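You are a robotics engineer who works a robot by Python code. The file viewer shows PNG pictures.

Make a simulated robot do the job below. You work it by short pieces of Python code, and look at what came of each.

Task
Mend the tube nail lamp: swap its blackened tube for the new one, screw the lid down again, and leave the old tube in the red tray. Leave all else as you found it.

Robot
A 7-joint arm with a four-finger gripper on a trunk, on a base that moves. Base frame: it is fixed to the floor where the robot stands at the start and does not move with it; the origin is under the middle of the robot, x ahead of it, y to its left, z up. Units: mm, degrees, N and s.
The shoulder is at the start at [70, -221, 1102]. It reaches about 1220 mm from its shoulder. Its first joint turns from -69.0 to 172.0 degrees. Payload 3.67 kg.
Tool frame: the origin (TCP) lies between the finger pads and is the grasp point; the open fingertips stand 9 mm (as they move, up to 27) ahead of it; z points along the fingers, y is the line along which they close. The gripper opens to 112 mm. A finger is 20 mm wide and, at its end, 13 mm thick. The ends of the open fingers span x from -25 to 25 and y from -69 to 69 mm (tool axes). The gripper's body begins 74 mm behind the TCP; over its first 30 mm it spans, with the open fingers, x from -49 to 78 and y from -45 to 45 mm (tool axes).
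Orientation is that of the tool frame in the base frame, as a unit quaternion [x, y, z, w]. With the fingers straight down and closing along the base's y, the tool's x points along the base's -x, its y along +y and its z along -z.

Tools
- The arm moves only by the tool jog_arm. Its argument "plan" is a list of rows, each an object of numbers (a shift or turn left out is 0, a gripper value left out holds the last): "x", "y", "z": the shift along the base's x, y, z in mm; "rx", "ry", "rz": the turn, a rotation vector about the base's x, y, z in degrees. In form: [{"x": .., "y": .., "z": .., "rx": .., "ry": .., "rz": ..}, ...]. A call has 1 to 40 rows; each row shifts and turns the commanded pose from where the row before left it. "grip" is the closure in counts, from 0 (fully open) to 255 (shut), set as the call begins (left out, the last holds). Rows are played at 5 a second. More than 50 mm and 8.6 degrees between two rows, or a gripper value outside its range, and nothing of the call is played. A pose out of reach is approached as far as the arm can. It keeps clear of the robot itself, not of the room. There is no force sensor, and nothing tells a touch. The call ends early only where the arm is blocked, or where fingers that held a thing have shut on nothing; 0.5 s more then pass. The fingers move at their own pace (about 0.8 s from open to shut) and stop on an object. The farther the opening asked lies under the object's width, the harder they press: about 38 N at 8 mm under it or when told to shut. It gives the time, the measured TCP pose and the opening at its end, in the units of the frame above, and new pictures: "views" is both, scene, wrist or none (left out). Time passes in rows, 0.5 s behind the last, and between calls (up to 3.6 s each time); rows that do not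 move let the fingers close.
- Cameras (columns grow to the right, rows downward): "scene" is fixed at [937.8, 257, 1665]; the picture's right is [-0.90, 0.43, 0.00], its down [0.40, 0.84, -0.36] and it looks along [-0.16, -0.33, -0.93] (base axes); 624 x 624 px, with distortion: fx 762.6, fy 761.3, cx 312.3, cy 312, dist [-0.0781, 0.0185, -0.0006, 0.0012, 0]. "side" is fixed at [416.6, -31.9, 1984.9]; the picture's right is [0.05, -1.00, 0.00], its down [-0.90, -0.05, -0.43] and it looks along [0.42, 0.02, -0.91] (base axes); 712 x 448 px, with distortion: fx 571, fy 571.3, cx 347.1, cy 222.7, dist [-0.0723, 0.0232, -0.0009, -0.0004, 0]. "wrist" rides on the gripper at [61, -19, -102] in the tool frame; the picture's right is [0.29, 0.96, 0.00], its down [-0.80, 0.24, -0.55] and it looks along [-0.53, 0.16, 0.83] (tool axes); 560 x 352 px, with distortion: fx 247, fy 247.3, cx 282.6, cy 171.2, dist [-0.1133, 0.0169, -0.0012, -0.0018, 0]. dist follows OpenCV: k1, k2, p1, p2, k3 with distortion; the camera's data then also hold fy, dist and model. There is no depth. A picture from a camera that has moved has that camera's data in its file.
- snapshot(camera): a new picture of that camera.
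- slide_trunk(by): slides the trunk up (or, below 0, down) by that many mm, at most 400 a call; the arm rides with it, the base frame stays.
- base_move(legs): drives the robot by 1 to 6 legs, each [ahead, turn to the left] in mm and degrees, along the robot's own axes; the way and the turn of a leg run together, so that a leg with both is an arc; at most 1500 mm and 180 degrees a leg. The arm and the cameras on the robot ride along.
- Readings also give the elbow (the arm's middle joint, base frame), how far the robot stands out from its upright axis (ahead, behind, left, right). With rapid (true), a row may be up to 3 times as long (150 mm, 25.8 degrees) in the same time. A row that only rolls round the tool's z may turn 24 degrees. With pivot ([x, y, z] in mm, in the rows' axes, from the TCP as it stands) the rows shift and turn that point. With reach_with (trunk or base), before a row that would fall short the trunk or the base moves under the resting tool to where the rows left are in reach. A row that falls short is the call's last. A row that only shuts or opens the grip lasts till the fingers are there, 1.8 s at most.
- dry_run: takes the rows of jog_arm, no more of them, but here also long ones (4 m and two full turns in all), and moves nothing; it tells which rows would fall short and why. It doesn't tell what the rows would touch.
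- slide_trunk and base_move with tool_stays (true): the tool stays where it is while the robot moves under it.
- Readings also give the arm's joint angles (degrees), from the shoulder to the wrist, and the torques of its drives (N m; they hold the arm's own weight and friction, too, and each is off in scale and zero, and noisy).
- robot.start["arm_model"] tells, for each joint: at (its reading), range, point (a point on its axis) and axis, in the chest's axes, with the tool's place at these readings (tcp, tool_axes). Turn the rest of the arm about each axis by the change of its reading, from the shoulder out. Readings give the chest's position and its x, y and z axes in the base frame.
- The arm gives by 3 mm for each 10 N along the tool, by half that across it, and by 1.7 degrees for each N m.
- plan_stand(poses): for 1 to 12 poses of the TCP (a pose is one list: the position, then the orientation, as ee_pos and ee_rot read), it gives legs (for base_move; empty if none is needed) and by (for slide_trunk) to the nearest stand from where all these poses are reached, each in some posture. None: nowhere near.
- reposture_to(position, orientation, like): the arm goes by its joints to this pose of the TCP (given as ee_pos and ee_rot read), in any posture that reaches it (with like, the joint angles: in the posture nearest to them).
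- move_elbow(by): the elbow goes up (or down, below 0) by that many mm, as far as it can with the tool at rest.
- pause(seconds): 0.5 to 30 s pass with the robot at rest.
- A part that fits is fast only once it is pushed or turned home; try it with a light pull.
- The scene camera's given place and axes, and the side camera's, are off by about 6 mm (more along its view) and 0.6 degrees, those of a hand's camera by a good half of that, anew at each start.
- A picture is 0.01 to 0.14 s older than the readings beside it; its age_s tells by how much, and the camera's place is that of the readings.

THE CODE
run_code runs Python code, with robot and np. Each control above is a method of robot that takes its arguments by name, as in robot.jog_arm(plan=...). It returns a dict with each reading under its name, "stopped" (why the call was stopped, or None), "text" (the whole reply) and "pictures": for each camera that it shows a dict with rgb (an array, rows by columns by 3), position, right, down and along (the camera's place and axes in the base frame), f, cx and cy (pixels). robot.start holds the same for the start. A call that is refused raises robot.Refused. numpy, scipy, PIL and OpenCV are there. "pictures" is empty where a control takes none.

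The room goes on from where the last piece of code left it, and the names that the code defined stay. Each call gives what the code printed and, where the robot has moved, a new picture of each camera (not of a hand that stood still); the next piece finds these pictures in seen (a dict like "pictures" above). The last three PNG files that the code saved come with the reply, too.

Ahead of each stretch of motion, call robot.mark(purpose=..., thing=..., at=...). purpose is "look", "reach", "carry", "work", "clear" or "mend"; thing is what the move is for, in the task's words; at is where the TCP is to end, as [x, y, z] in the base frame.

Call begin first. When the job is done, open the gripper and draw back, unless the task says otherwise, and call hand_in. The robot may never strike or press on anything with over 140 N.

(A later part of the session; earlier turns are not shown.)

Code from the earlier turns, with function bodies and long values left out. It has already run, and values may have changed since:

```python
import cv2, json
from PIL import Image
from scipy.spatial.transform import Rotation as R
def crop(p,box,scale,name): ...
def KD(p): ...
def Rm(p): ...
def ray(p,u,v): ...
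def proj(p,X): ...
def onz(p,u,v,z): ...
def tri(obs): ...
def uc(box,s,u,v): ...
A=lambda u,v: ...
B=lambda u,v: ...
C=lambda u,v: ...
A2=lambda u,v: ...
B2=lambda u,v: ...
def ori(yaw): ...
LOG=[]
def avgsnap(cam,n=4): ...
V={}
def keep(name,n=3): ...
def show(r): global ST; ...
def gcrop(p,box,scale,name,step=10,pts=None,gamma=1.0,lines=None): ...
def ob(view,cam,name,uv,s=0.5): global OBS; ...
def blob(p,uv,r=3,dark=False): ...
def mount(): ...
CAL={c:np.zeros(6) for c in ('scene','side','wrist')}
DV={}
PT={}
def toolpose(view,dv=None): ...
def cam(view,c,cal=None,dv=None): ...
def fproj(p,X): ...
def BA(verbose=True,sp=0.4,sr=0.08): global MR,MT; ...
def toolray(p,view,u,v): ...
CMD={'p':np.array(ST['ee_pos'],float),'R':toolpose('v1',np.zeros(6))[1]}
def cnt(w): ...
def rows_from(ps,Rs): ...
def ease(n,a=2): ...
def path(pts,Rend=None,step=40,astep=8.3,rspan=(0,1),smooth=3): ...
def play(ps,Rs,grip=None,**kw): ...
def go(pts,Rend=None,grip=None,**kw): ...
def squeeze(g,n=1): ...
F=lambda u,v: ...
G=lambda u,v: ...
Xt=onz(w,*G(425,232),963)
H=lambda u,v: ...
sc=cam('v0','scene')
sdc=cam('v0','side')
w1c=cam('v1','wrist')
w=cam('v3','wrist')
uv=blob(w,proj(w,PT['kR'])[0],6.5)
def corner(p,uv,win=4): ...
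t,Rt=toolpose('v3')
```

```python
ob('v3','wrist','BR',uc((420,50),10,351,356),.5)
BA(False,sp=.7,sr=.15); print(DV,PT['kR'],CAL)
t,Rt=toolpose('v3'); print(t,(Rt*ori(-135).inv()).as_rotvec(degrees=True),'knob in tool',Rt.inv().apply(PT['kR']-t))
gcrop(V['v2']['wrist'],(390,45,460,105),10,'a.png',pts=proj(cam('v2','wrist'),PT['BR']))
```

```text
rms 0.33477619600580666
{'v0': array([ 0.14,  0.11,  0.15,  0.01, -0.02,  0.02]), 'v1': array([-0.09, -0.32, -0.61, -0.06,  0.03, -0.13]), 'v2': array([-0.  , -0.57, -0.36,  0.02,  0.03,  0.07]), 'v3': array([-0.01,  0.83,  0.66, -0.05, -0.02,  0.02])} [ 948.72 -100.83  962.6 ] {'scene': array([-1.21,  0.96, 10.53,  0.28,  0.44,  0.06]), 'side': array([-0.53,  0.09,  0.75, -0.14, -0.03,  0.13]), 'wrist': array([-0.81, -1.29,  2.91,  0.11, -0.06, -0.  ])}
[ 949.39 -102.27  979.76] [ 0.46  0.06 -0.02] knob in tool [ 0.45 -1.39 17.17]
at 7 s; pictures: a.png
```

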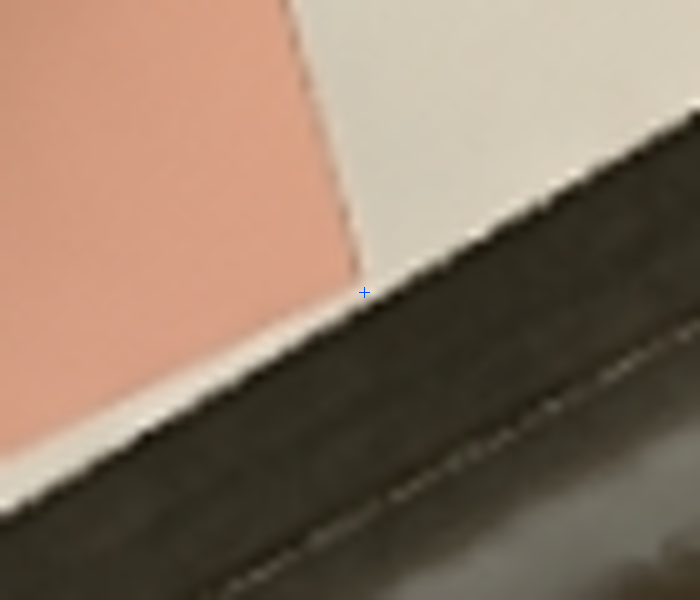

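```python
ob('v2','wrist','BR',uc((390,45),10,362,282),.5)
CMD['p']=CMD['p']+[0.3,-1.6,0.7]; CMD['R']=R.from_rotvec([.25,.08,.05],degrees=True)*CMD['R']
KR=np.array([948.7,-100.7,979.0])
r=play([KR]*2,[ori(-135)]*2,grip=cnt(18))
keep('v4',2)
YAW=-135
def roll(dy,dz=0,rate=20,grip=None):
    global YAW
    for n in range(1,41):
        t=ease(n)
        if np.diff(np.r_[0,t]).max()*abs(dy)<=rate: break
    p0=CMD['p'].copy(); R0=CMD['R']
    r=play([p0+[0,0,dz*k] for k in t],[R0*R.from_euler('z',-dy*k,degrees=True) for k in t],grip=grip); YAW+=dy; return r
if 22<r['gripper_width']<30:
    robot.mark(purpose='work',thing="right lid screw",at=list(KR))
    r=roll(100,rate=14)
    keep('v5',2)
    gcrop(V['v4']['wrist'],(200,60,420,260),4,'a.png')
    gcrop(V['v5']['wrist'],(200,60,420,260),4,'b.png')
    gcrop(V['v5']['scene'],(30,200,360,540),3,'c.png',pts=proj(cam('v0','scene'),[PT[n] for n in ('FR','FL','BR','BL','kL')]))
```

```text
stopped None t 8.0 pos [949.6, -101.1, 979.6] rotvec [   0.06   -0.15 -134.97] w 25.0
  q [153.5, -12.0, 4.8, 112.1, 13.0, -41.0, 135.2] tau [33.46, 4.56, -2.25, -14.22, 0.65, -0.09, -0.07]
  rows 2 meas-cmd [ 0.9 -0.4  0.6] [-0.15  0.06  0.03]
stopped None t 10.2 pos [949.3, -101.1, 979.9] rotvec [ -0.08  -0.14 -34.8 ] w 25.0
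  q [149.1, 8.4, 20.6, 112.3, -26.0, -43.4, 68.5] tau [33.03, -3.33, 4.74, -9.23, 0.6, -1.21, -0.02]
  rows 9 meas-cmd [ 0.6 -0.4  0.9] [-0.14 -0.07  0.2 ]
at 10 s; pictures: scene, wrist, side, a.png, b.png, c.png
```

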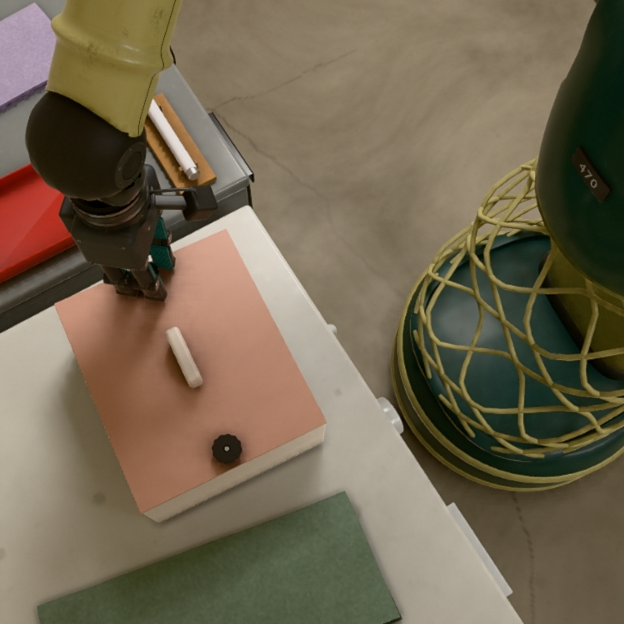

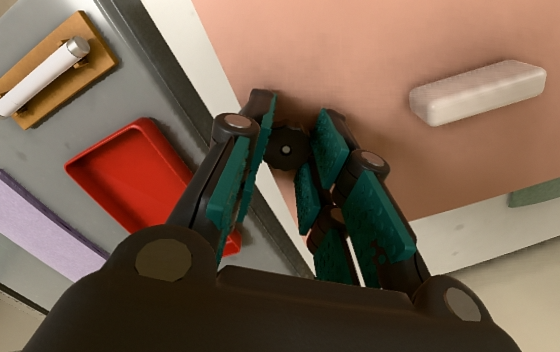

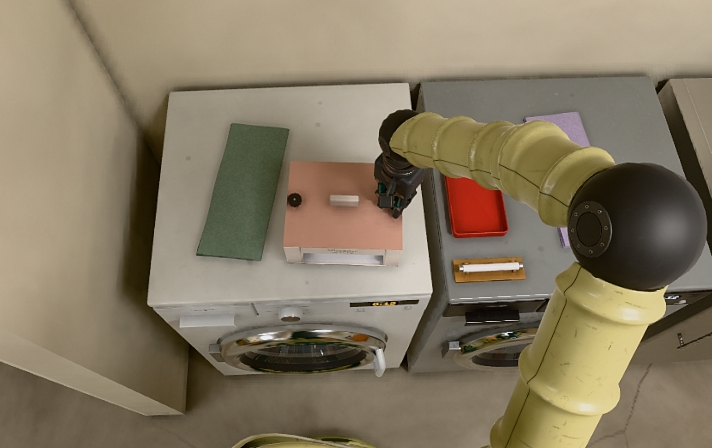

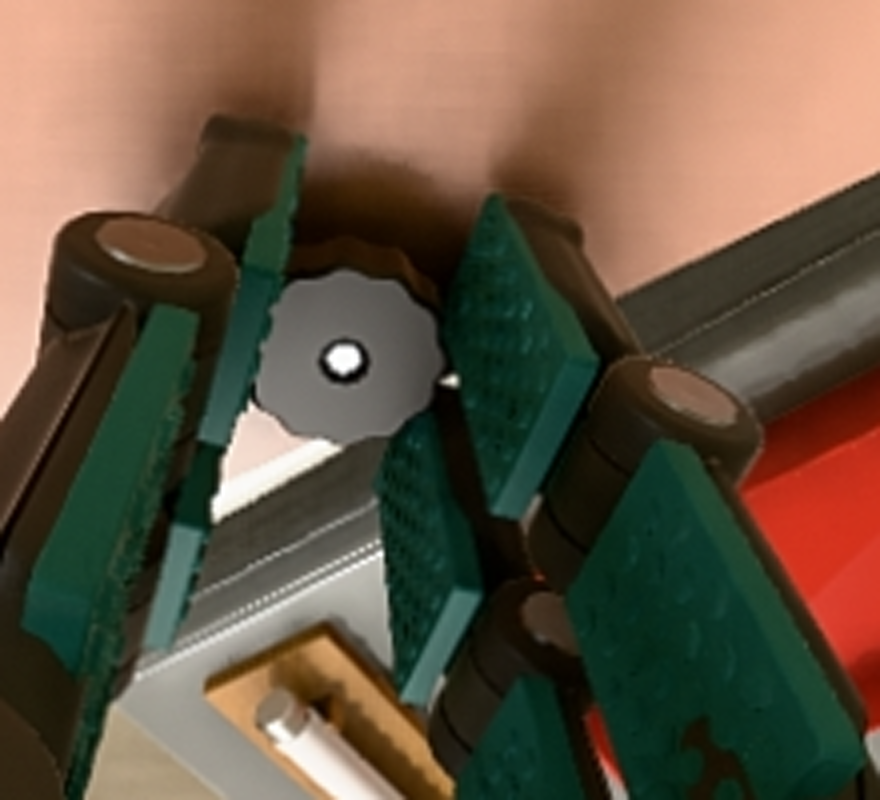

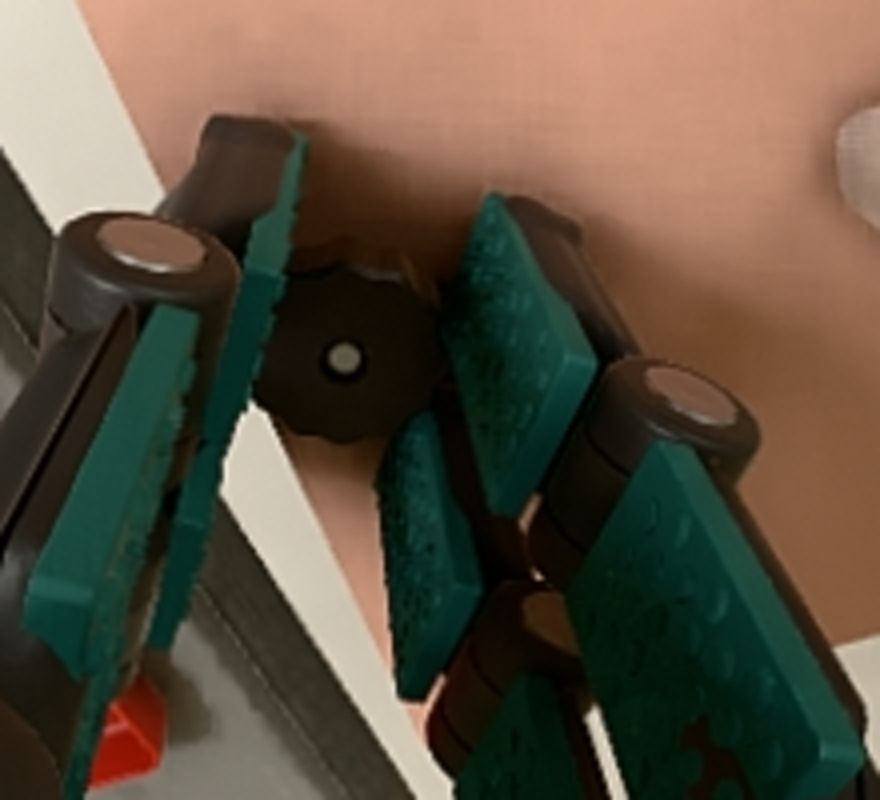

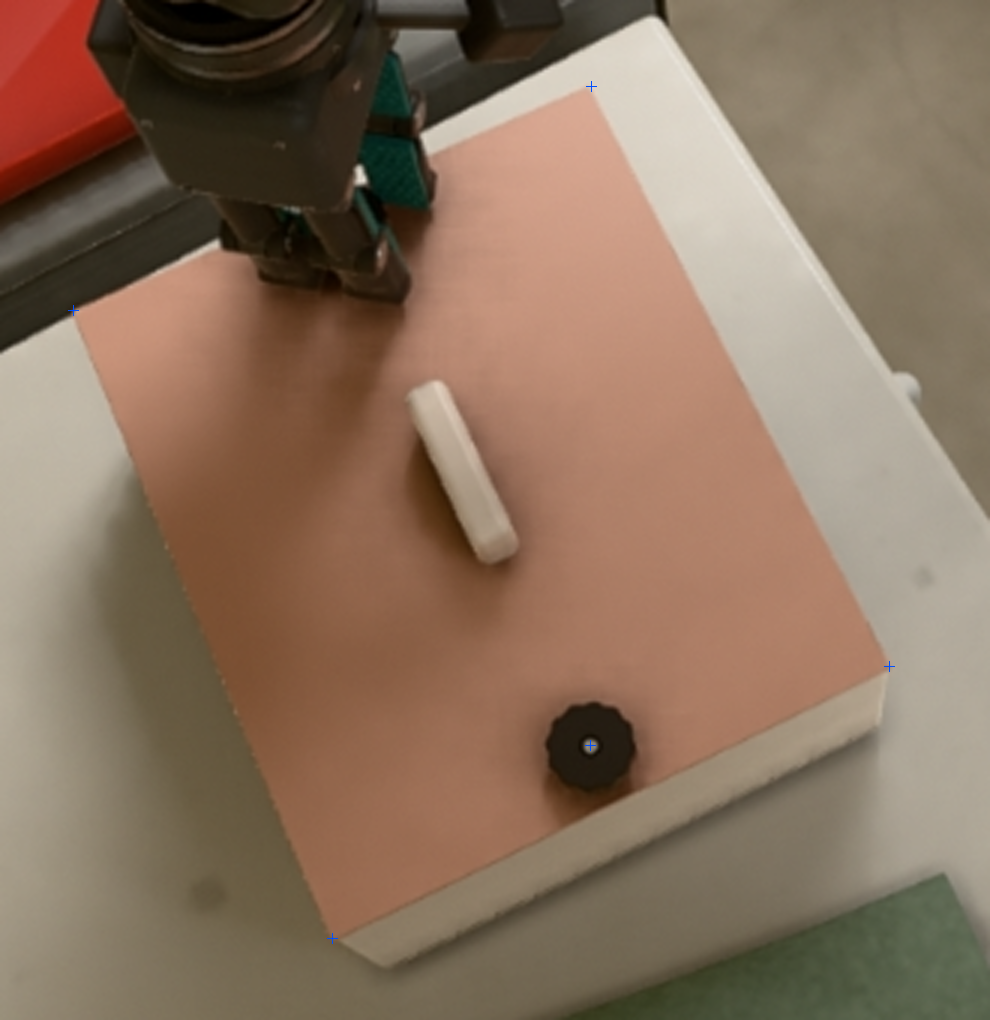

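```python
print(robot.dry_run(plan=[dict(rz=20)]*16)['text'])
def shift(a,b,box):
    x0,y0,x1,y1=box
    def pre(p):
        g=p['rgb'][y0:y1,x0:x1].astype(np.float32); return np.ascontiguousarray((g[...,0]-g[...,1])/(g.sum(2)+1))
    M=np.eye(2,3,dtype=np.float32)
    try: cc,M=cv2.findTransformECC(pre(a),pre(b),M,cv2.MOTION_TRANSLATION,(3,100,1e-6),None,3); return M[:,2].round(2),round(cc,3)
    except Exception as e: return None
def lidcheck(v):
    for n in ('FR','FL','BR','BL'):
        u,vv=proj(cam('v0','scene'),PT[n])[0].round().astype(int); print(n,shift(V['v0']['scene'],V[v]['scene'],(u-12,vv-12,u+12,vv+12)),end='; ')
    print()
for v in('v3','v4','v5'): lidcheck(v)
```

```text
would fall short: row 15, 16 (row 15: joint 7 at its end (1 is at the shoulder); short by 1.0 mm and 21.0 degrees; another posture of the arm reaches the last pose; with reach_with the robot looks for a place from which the rows are in reach)
FR (array([0.01, 0.05], dtype=float32), 0.999); FL (array([-0.  ,  0.05], dtype=float32), 1.0); BR (array([-0.  , -0.01], dtype=float32), 0.997); BL (array([ 0.16, -0.16], dtype=float32), 0.992); 
FR (array([-0.16,  0.13], dtype=float32), 0.996); FL (array([0.06, 0.03], dtype=float32), 1.0); BR (array([-0.08,  0.27], dtype=float32), 0.99); BL (array([ 0.31, -0.01], dtype=float32), 0.987); 
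FR (array([-0.12,  0.13], dtype=float32), 0.997); FL (array([-0.01, -0.01], dtype=float32), 0.999); BR (array([-0.05,  0.31], dtype=float32), 0.99); BL (array([ 0.38, -0.12], dtype=float32), 0.979);
at 10 s; pictures: scene, wrist, side
```

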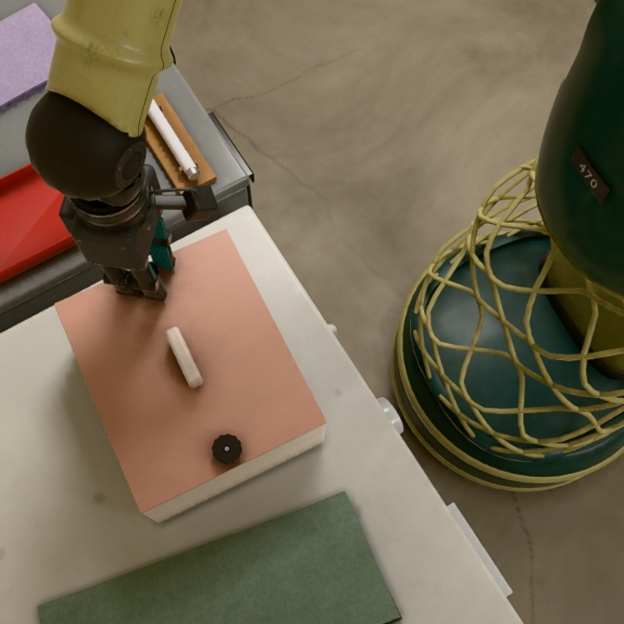

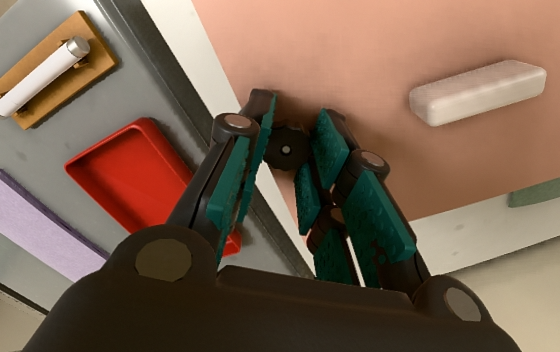

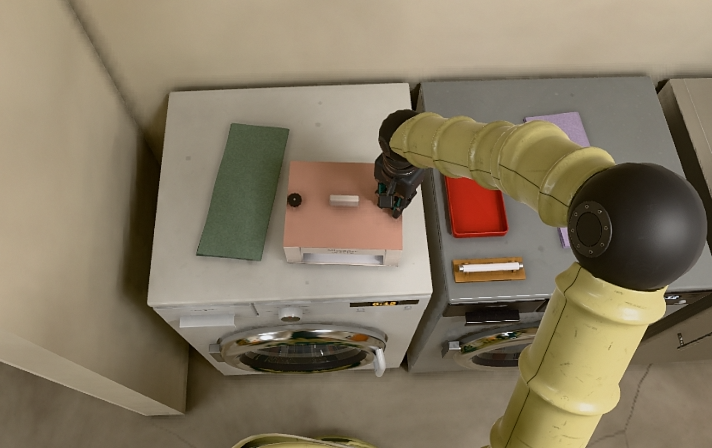

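```python
def lampmoved(p=None,ref='v0'):
    p=p or robot.snapshot(camera='scene')['pictures']['scene']
    u,vv=proj(cam('v0','scene'),PT['FL'])[0].round().astype(int); s=shift(V[ref]['scene'],p,(u-14,vv-14,u+14,vv+14)); print('FL shift',s)
    return s is None or np.abs(s[0]).max()>2.5
r=roll(130,.4); keep('v6',2); lidcheck('v6')
if not lampmoved(V['v6']['scene']):
    r=roll(130,.4); keep('v7'); lidcheck('v7')
    gcrop(V['v7']['wrist'],(200,60,420,260),4,'b.png')
gcrop(V['v6']['wrist'],(200,60,420,260),4,'a.png')
```

```text
stopped None t 12.4 pos [947.3, -101.0, 981.2] rotvec [-0.24  0.09 94.94] w 25.0
  q [135.4, 29.1, 43.8, 112.4, -57.6, -61.1, -36.3] tau [37.84, -10.26, 13.33, -9.14, 1.05, -0.33, -0.18]
  rows 9 meas-cmd [-1.4 -0.3  1.8] [-0.07 -0.25 -0.06]
FR (array([0.33, 0.14], dtype=float32), 0.992); FL (array([ 0.11, -0.  ], dtype=float32), 1.0); BR (array([ 0.58, -1.18], dtype=float32), 0.897); BL (array([ 0.13, -0.13], dtype=float32), 0.994); 
FL shift (array([ 0.1 , -0.01], dtype=float32), 1.0)
stopped None t 14.5 pos [947.1, -101.1, 981.5] rotvec [   0.09    0.21 -134.72] w 25.0
  q [122.5, 37.7, 61.4, 112.4, -68.9, -74.1, -159.7] tau [38.25, -9.54, 15.43, -3.23, 1.04, -0.57, -0.13]
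  rows 9 meas-cmd [-1.6 -0.4  1.7] [ 0.09 -0.21  0.28]
FR (array([0.53, 0.11], dtype=float32), 0.988); FL (array([0.19, 0.17], dtype=float32), 1.0); BR (array([ 0.27, -0.57], dtype=float32), 0.962); BL (array([-0.04, -0.15], dtype=float32), 0.993);
at 15 s; pictures: scene, wrist, side, b.png, a.png
```

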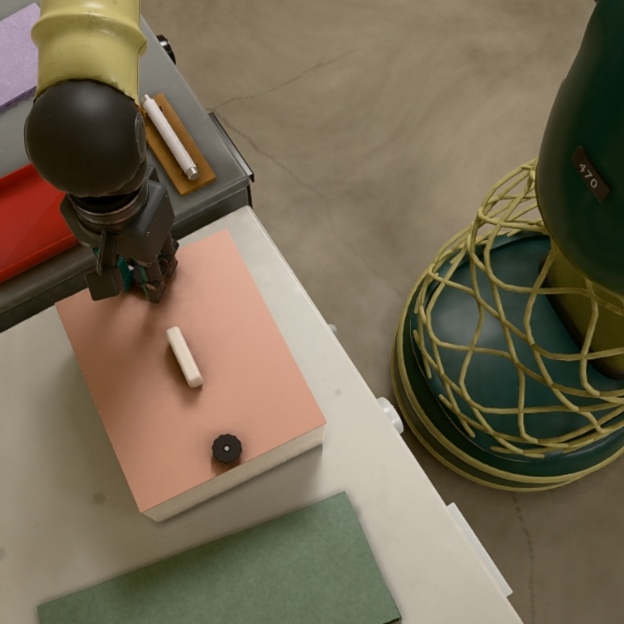

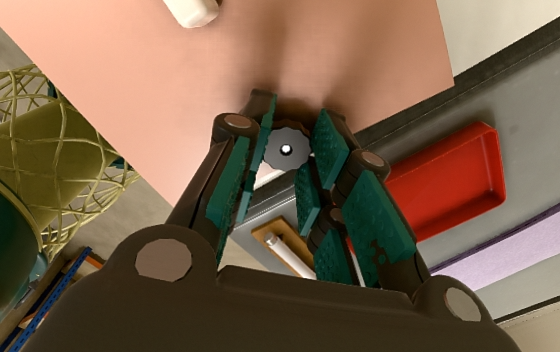

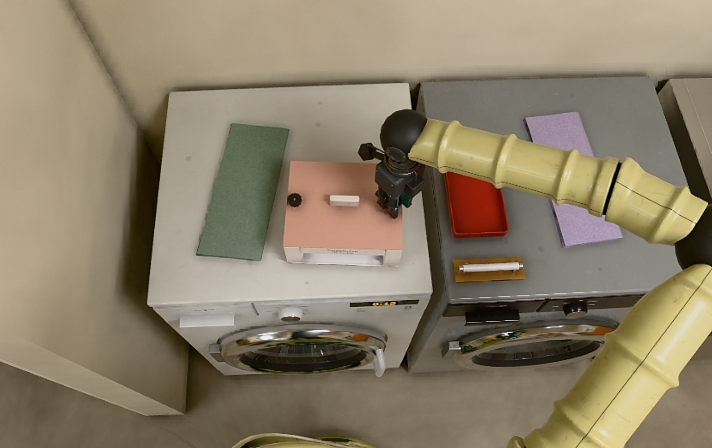

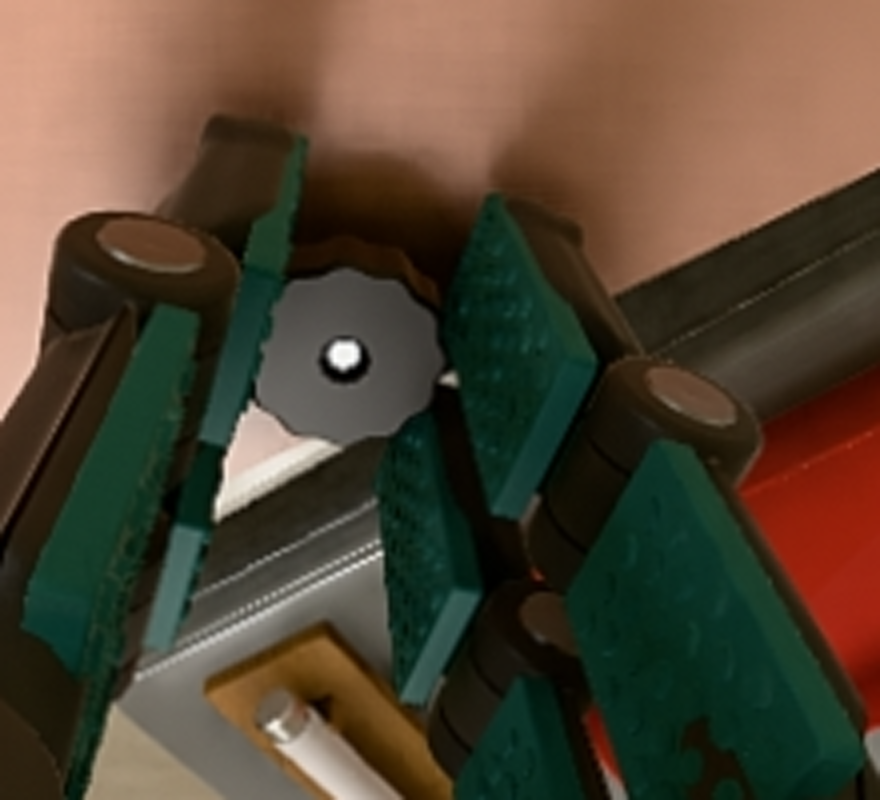

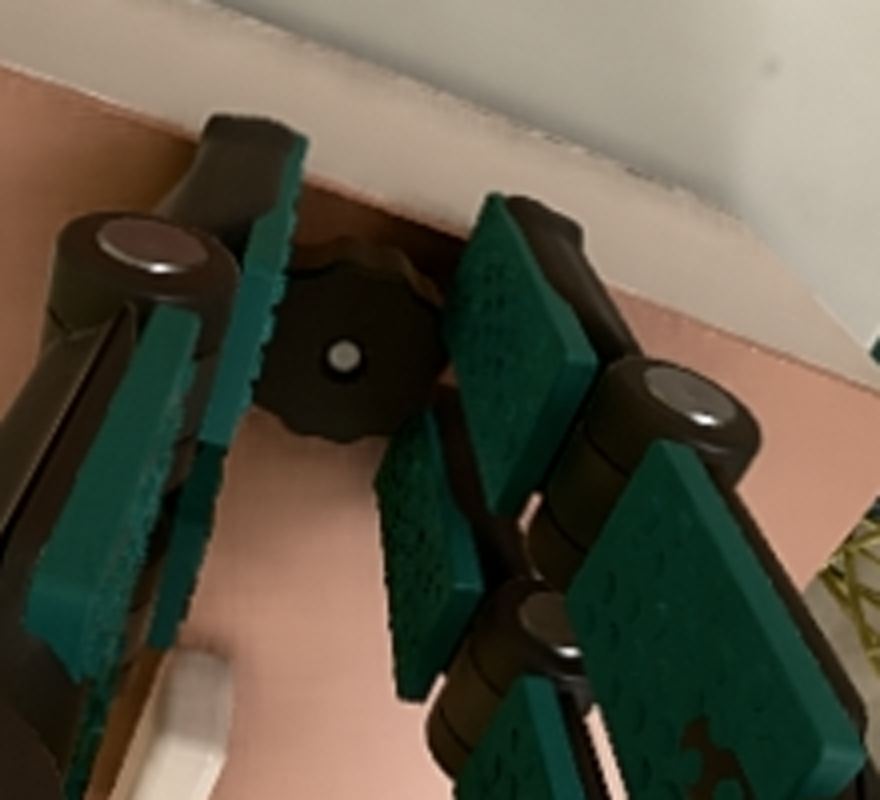

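```python
ims=[]
for v in('v4','v5','v6','v7'):
    w=cam(v,'wrist'); uv=blob(w,(285.5,148.5),6); o,d=toolray(w,v,*uv)
    print(v,np.round(uv,2),o+d*(0-o[0])/d[0]); ims.append(gcrop(w,(265,128,307,170),14,None,gamma=.6))
Image.fromarray(np.vstack([np.hstack(ims[:2]),np.hstack(ims[2:])])).save('a.png')
a=V['v4']['wrist']['rgb'];b=V['v7']['wrist']['rgb']
gcrop(np.dstack([a[...,0],b[...,0],b[...,0]]),(0,0,560,352),2.5,'b.png')
for box in [(440,70,470,100),(160,0,230,40),(245,215,290,260),(460,110,520,210)]: print(box,shift(V['v4']['wrist'],V['v7']['wrist'],box))
gcrop(V['v6']['wrist'],(0,0,560,352),2.5,'c.png',gamma=.8)
```

```text
v4 [285.52 149.13] [ 0.   -0.39 17.46]
v5 [285.69 149.04] [ 0.   -0.29 17.61]
v6 [285.53 148.56] [ 0.   -0.38 18.11]
v7 [285.58 148.1 ] [ 0.   -0.35 18.65]
(440, 70, 470, 100) (array([-1.36,  0.28], dtype=float32), 0.964)
(160, 0, 230, 40) (array([ 1.77, -0.75], dtype=float32), 0.992)
(245, 215, 290, 260) (array([0.01, 0.05], dtype=float32), 0.989)
(460, 110, 520, 210) (array([-0.8 , -0.17], dtype=float32), 0.999)
at 15 s; pictures: a.png, b.png, c.png
```

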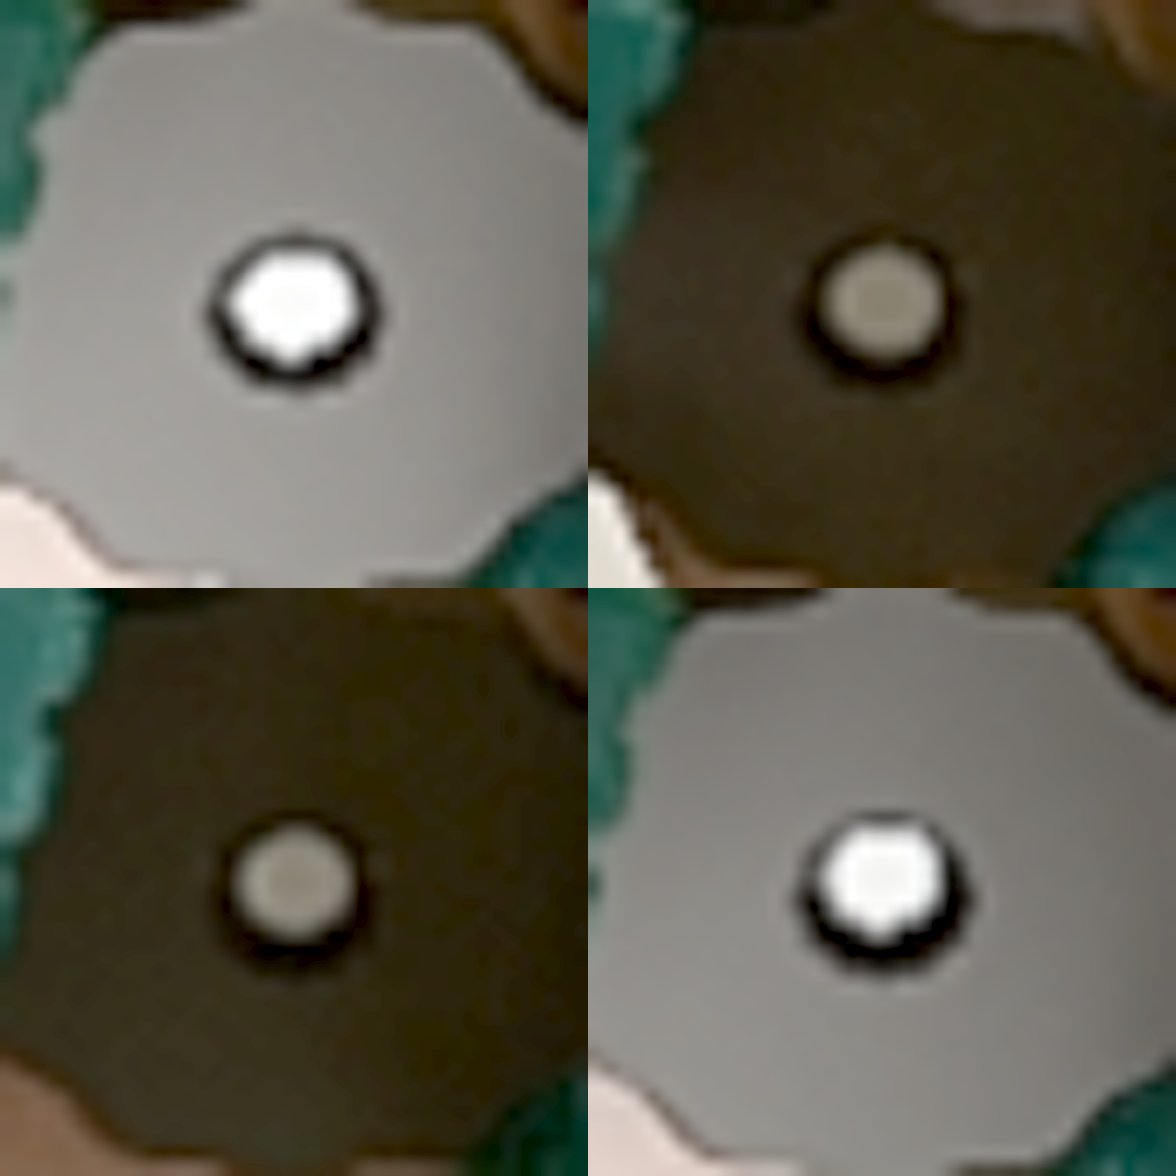

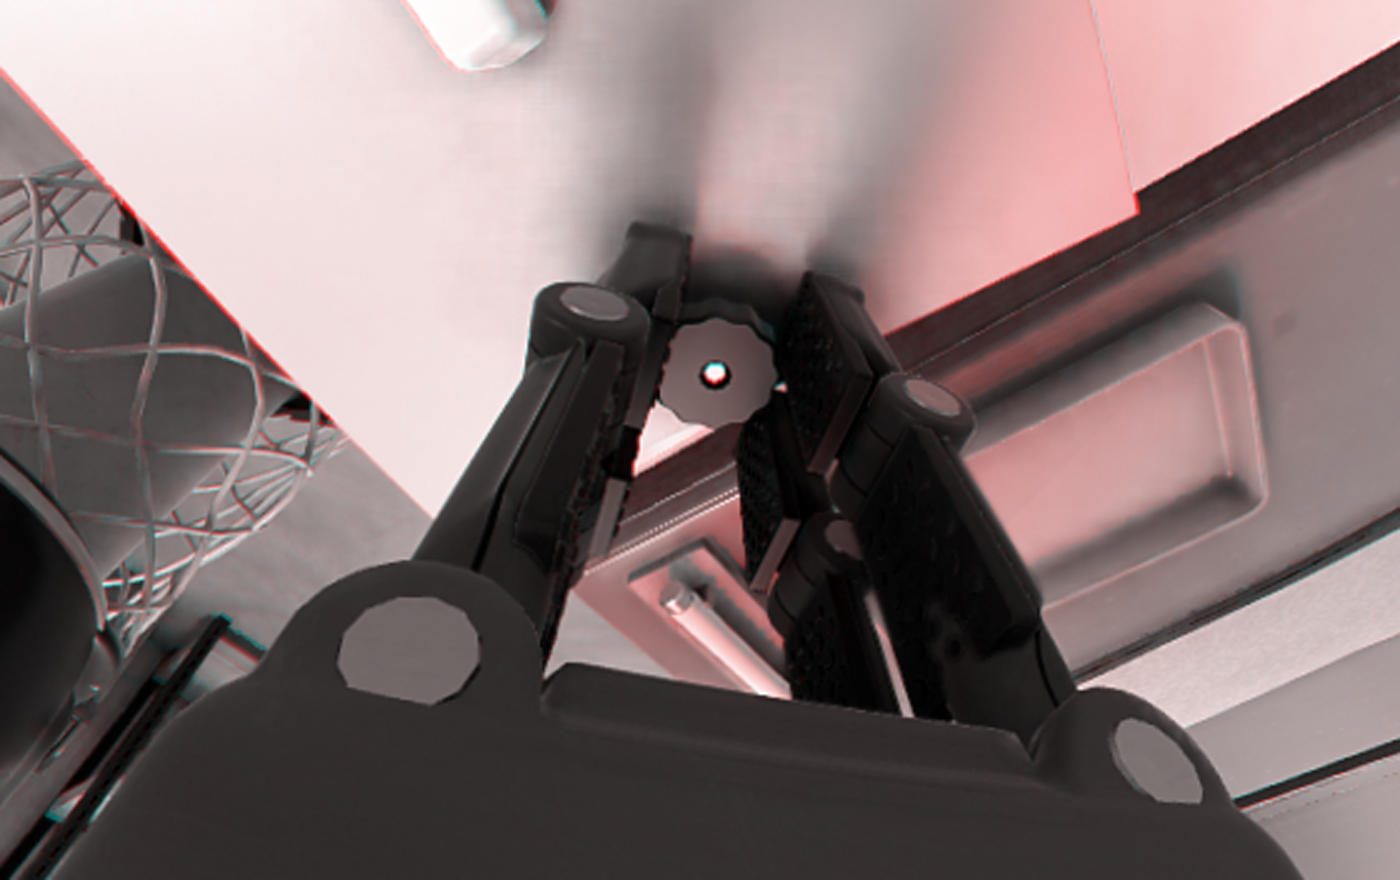

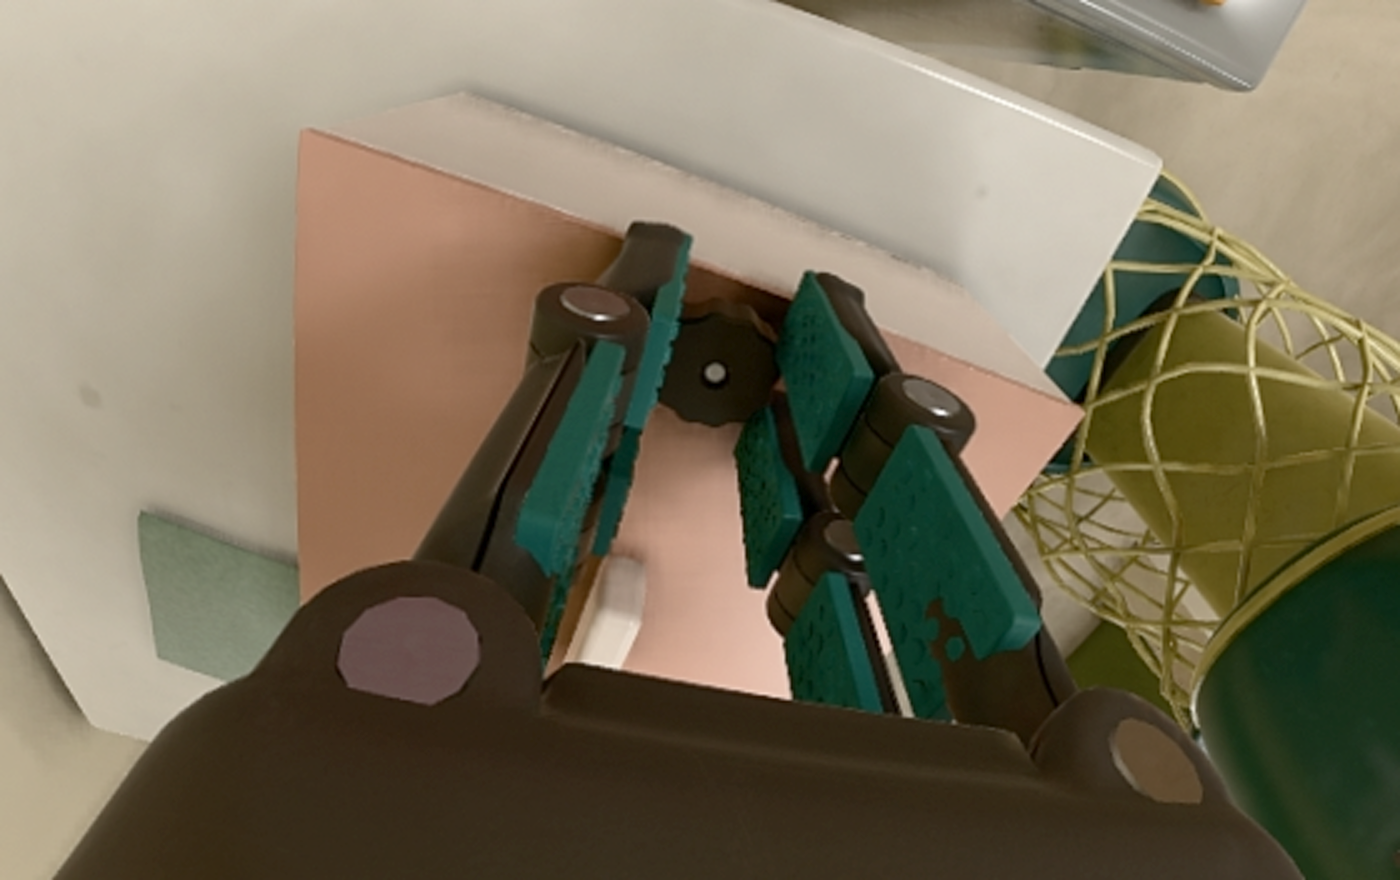

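```python
def pinz(v):
    w=cam(v,'wrist'); uv=blob(w,(285.5,148),6); o,d=toolray(w,v,*uv); X=o+d*(0-o[0])/d[0]; print(v,'pin',np.round(uv,2),X); return X[2]
r=play([CMD['p']+[0,0,2.0]],[CMD['R']]); keep('v8'); pinz('v8'); lidcheck('v8')
Image.fromarray(np.hstack([gcrop(V[v]['wrist'],(265,128,307,170),14,None,gamma=.6) for v in('v7','v8')])).save('a.png')
for box in [(440,70,470,100),(160,0,230,40),(245,215,290,260),(460,110,520,210)]: print(box,shift(V['v7']['wrist'],V['v8']['wrist'],box))
```

```text
stopped None t 14.9 pos [947.1, -101.1, 981.5] rotvec [   0.03    0.36 -134.61] w 25.0
  q [122.5, 37.7, 61.4, 112.5, -68.9, -74.1, -159.7] tau [41.44, -10.92, 17.5, -3.88, 1.72, -0.74, -0.22]
  rows 1 meas-cmd [-1.6 -0.4 -0.3] [ 0.24 -0.27  0.39]
v8 pin [285.58 148.09] [ 0.   -0.35 18.66]
FR (array([0.49, 0.21], dtype=float32), 0.979); FL (array([0.18, 0.2 ], dtype=float32), 0.999); BR (array([ 0.28, -0.59], dtype=float32), 0.959); BL (array([-0.05, -0.18], dtype=float32), 0.993); 
(440, 70, 470, 100) (array([-0.02,  0.83], dtype=float32), 0.994)
(160, 0, 230, 40) (array([ 0.93, -0.75], dtype=float32), 0.998)
(245, 215, 290, 260) (array([-0.9 ,  0.04], dtype=float32), 0.991)
(460, 110, 520, 210) (array([-1.04,  0.91], dtype=float32), 0.999)
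at 15 s; pictures: scene, wrist, side, a.png
```

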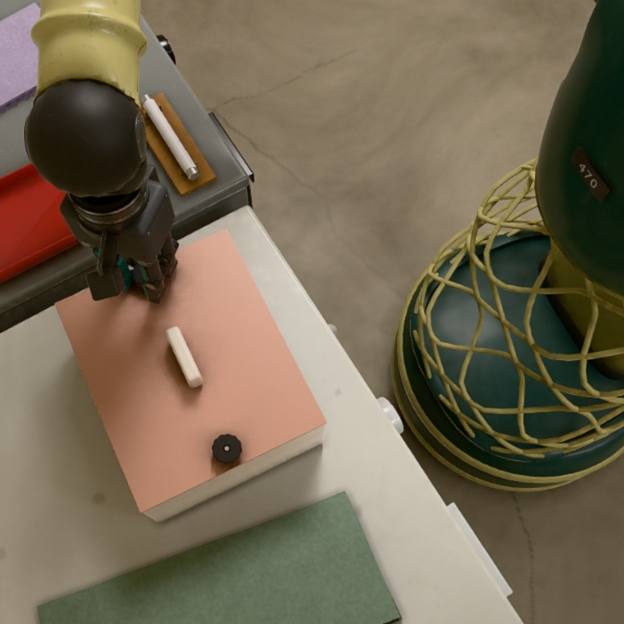

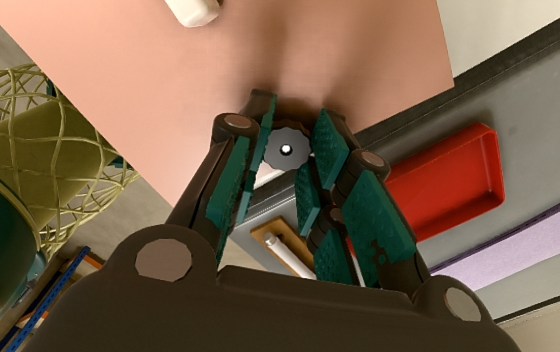

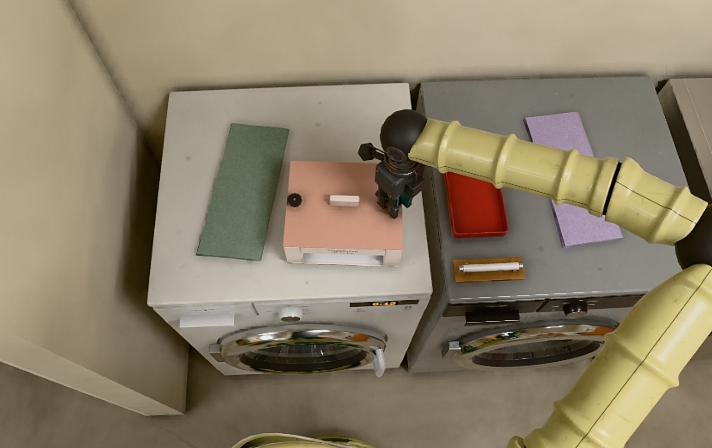

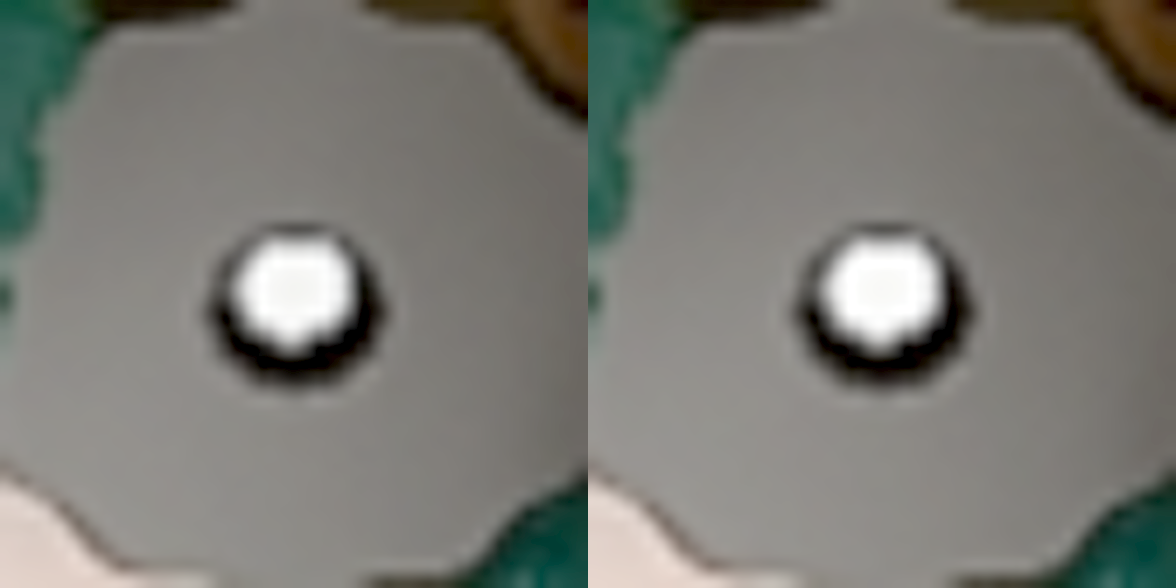

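```python
def rewind(dy,z,w=38):
    global YAW
    for n in range(1,40):
        t=ease(n,1)
        if np.diff(np.r_[0,t]).max()*abs(dy)<=23.5: break
    t=np.r_[0,t]; p0=CMD['p'].copy(); R0=CMD['R']; dz=z-p0[2]
    r=play([p0+[0,0,dz*k] for k in t],[R0*R.from_euler('z',-dy*k,degrees=True) for k in t],grip=cnt(w)); YAW+=dy; return r
robot.mark(purpose='work',thing="right lid screw",at=[948.7,-100.7,982.5])
r=rewind(-360,980.2); keep('v9',2); pinz('v9')
r=squeeze(cnt(17)); keep('v10',2); z0=pinz('v10')
if 22<r['gripper_width']<30:
    r=roll(180,0.62+1.2); keep('v11',2); z1=pinz('v11'); lidcheck('v11')
Image.fromarray(np.hstack([gcrop(V[v]['wrist'],(255,118,317,180),8,None,gamma=.6) for v in('v9','v10','v11')])).save('a.png')
```

```text
stopped None t 19.0 pos [949.4, -100.2, 981.9] rotvec [  -0.12    0.3  -135.23] w 38.6
  q [153.6, -11.0, 5.4, 112.2, 11.8, -40.7, 136.3] tau [33.23, 4.88, -2.56, -12.57, 0.3, -0.46, -0.21]
  rows 17 meas-cmd [0.7 0.5 1.7] [ 0.3  -0.12 -0.23]
v9 pin [285.69 150.19] [ 0.   -0.3  16.32]
stopped None t 19.6 pos [949.8, -101.1, 981.5] rotvec [  -0.23    0.34 -135.08] w 25.2
  q [153.6, -10.9, 5.4, 112.3, 11.7, -40.6, 136.2] tau [33.66, 4.6, -1.4, -13.13, 0.68, -0.61, -0.39]
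  rows 1 meas-cmd [ 1.1 -0.4  1.3] [ 0.41 -0.08 -0.08]
v10 pin [285.66 147.82] [-0.   -0.3  18.99]
stopped None t 22.2 pos [950.3, -101.4, 982.0] rotvec [-0.27  0.24 45.03] w 25.2
  q [140.9, 23.3, 35.9, 112.2, -49.6, -55.1, 7.7] tau [40.18, -8.89, 12.34, -11.07, 0.45, -0.37, -0.14]
  rows 11 meas-cmd [ 1.6  -0.7  -0.02] [-0.36 -0.03  0.03]
v11 pin [285.6  147.49] [ 0.   -0.33 19.35]
FR (array([-0.35, -0.23], dtype=float32), 0.99); FL (array([-0.04, -0.67], dtype=float32), 0.999); BR (array([-0.17, -0.46], dtype=float32), 0.973); BL (array([ 0.13, -0.35], dtype=float32), 0.965);
at 22 s; pictures: scene, wrist, side, a.png
```

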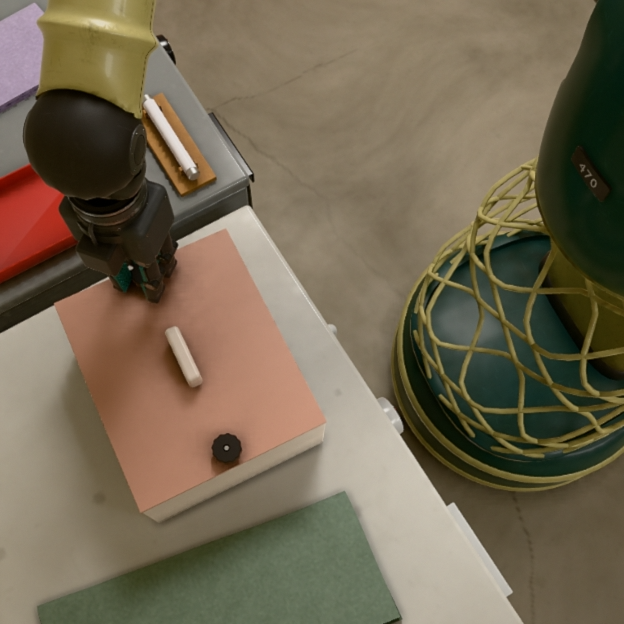

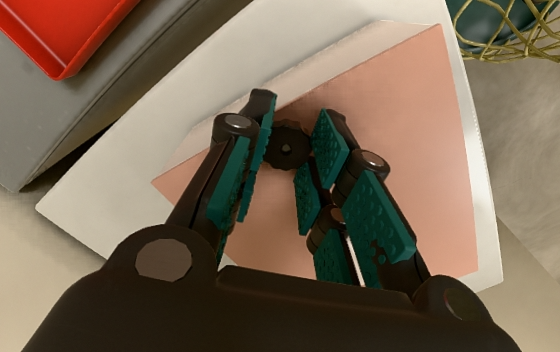

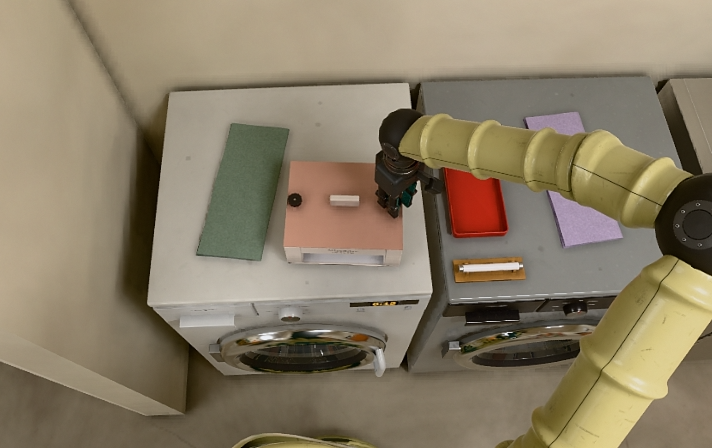

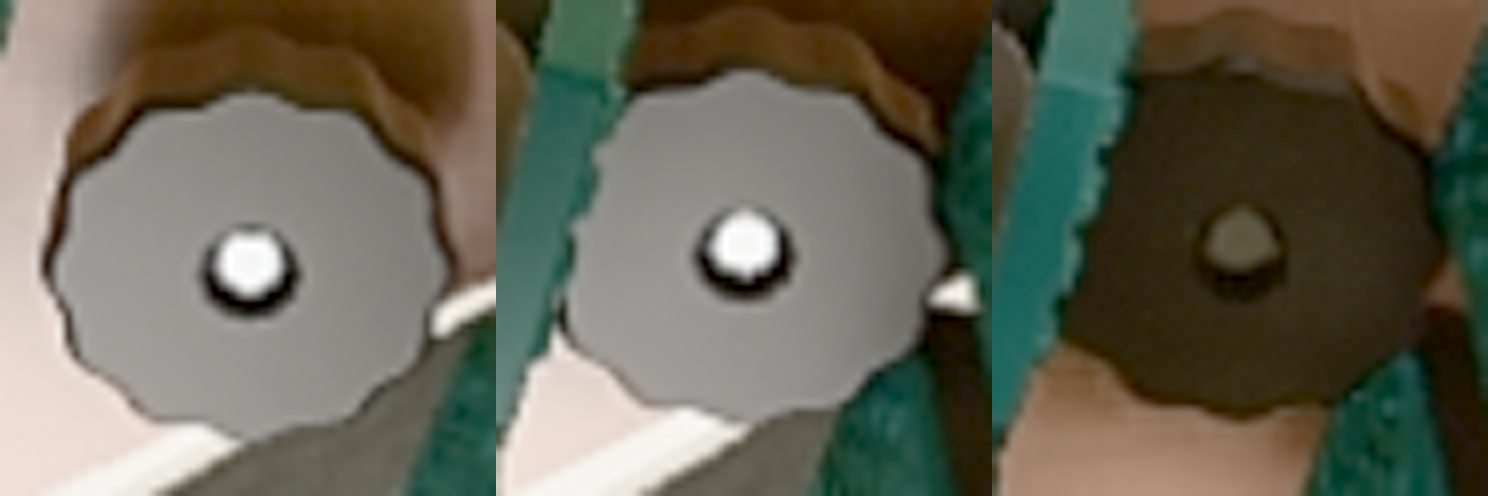

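```python
r=roll(180,0.62+0.3); keep('v12',3); z1=pinz('v12'); lidcheck('v12')
Image.fromarray(np.hstack([gcrop(V[v]['wrist'],(255,118,317,180),8,None,gamma=.6) for v in('v10','v11','v12')])).save('a.png')
for box in [(440,70,470,100),(160,0,230,40),(245,215,290,260),(460,110,520,210)]: print(box,shift(V['v10']['wrist'],V['v12']['wrist'],box))
```

```text
stopped None t 24.7 pos [947.5, -101.8, 982.4] rotvec [  -0.17    0.19 -134.72] w 25.2
  q [122.0, 37.9, 62.1, 112.3, -69.0, -74.7, -159.6] tau [42.9, -10.11, 18.91, -6.67, 0.6, 0.25, -0.32]
  rows 11 meas-cmd [-1.2  -1.1  -0.54] [ 0.26 -0.02  0.28]
v12 pin [285.65 146.89] [ 0.   -0.29 20.06]
FR (array([ 0.04, -0.22], dtype=float32), 0.986); FL (array([-0.11, -0.73], dtype=float32), 0.999); BR (array([ 0.04, -0.72], dtype=float32), 0.972); BL (array([-0.16, -0.8 ], dtype=float32), 0.998); 
(440, 70, 470, 100) (array([-0.96, -0.86], dtype=float32), 0.989)
(160, 0, 230, 40) (array([ 0.17, -0.01], dtype=float32), 0.997)
(245, 215, 290, 260) (array([-0.01, -1.17], dtype=float32), 0.978)
(460, 110, 520, 210) (array([-0.61, -1.39], dtype=float32), 0.998)
at 25 s; pictures: scene, wrist, side, a.png
```

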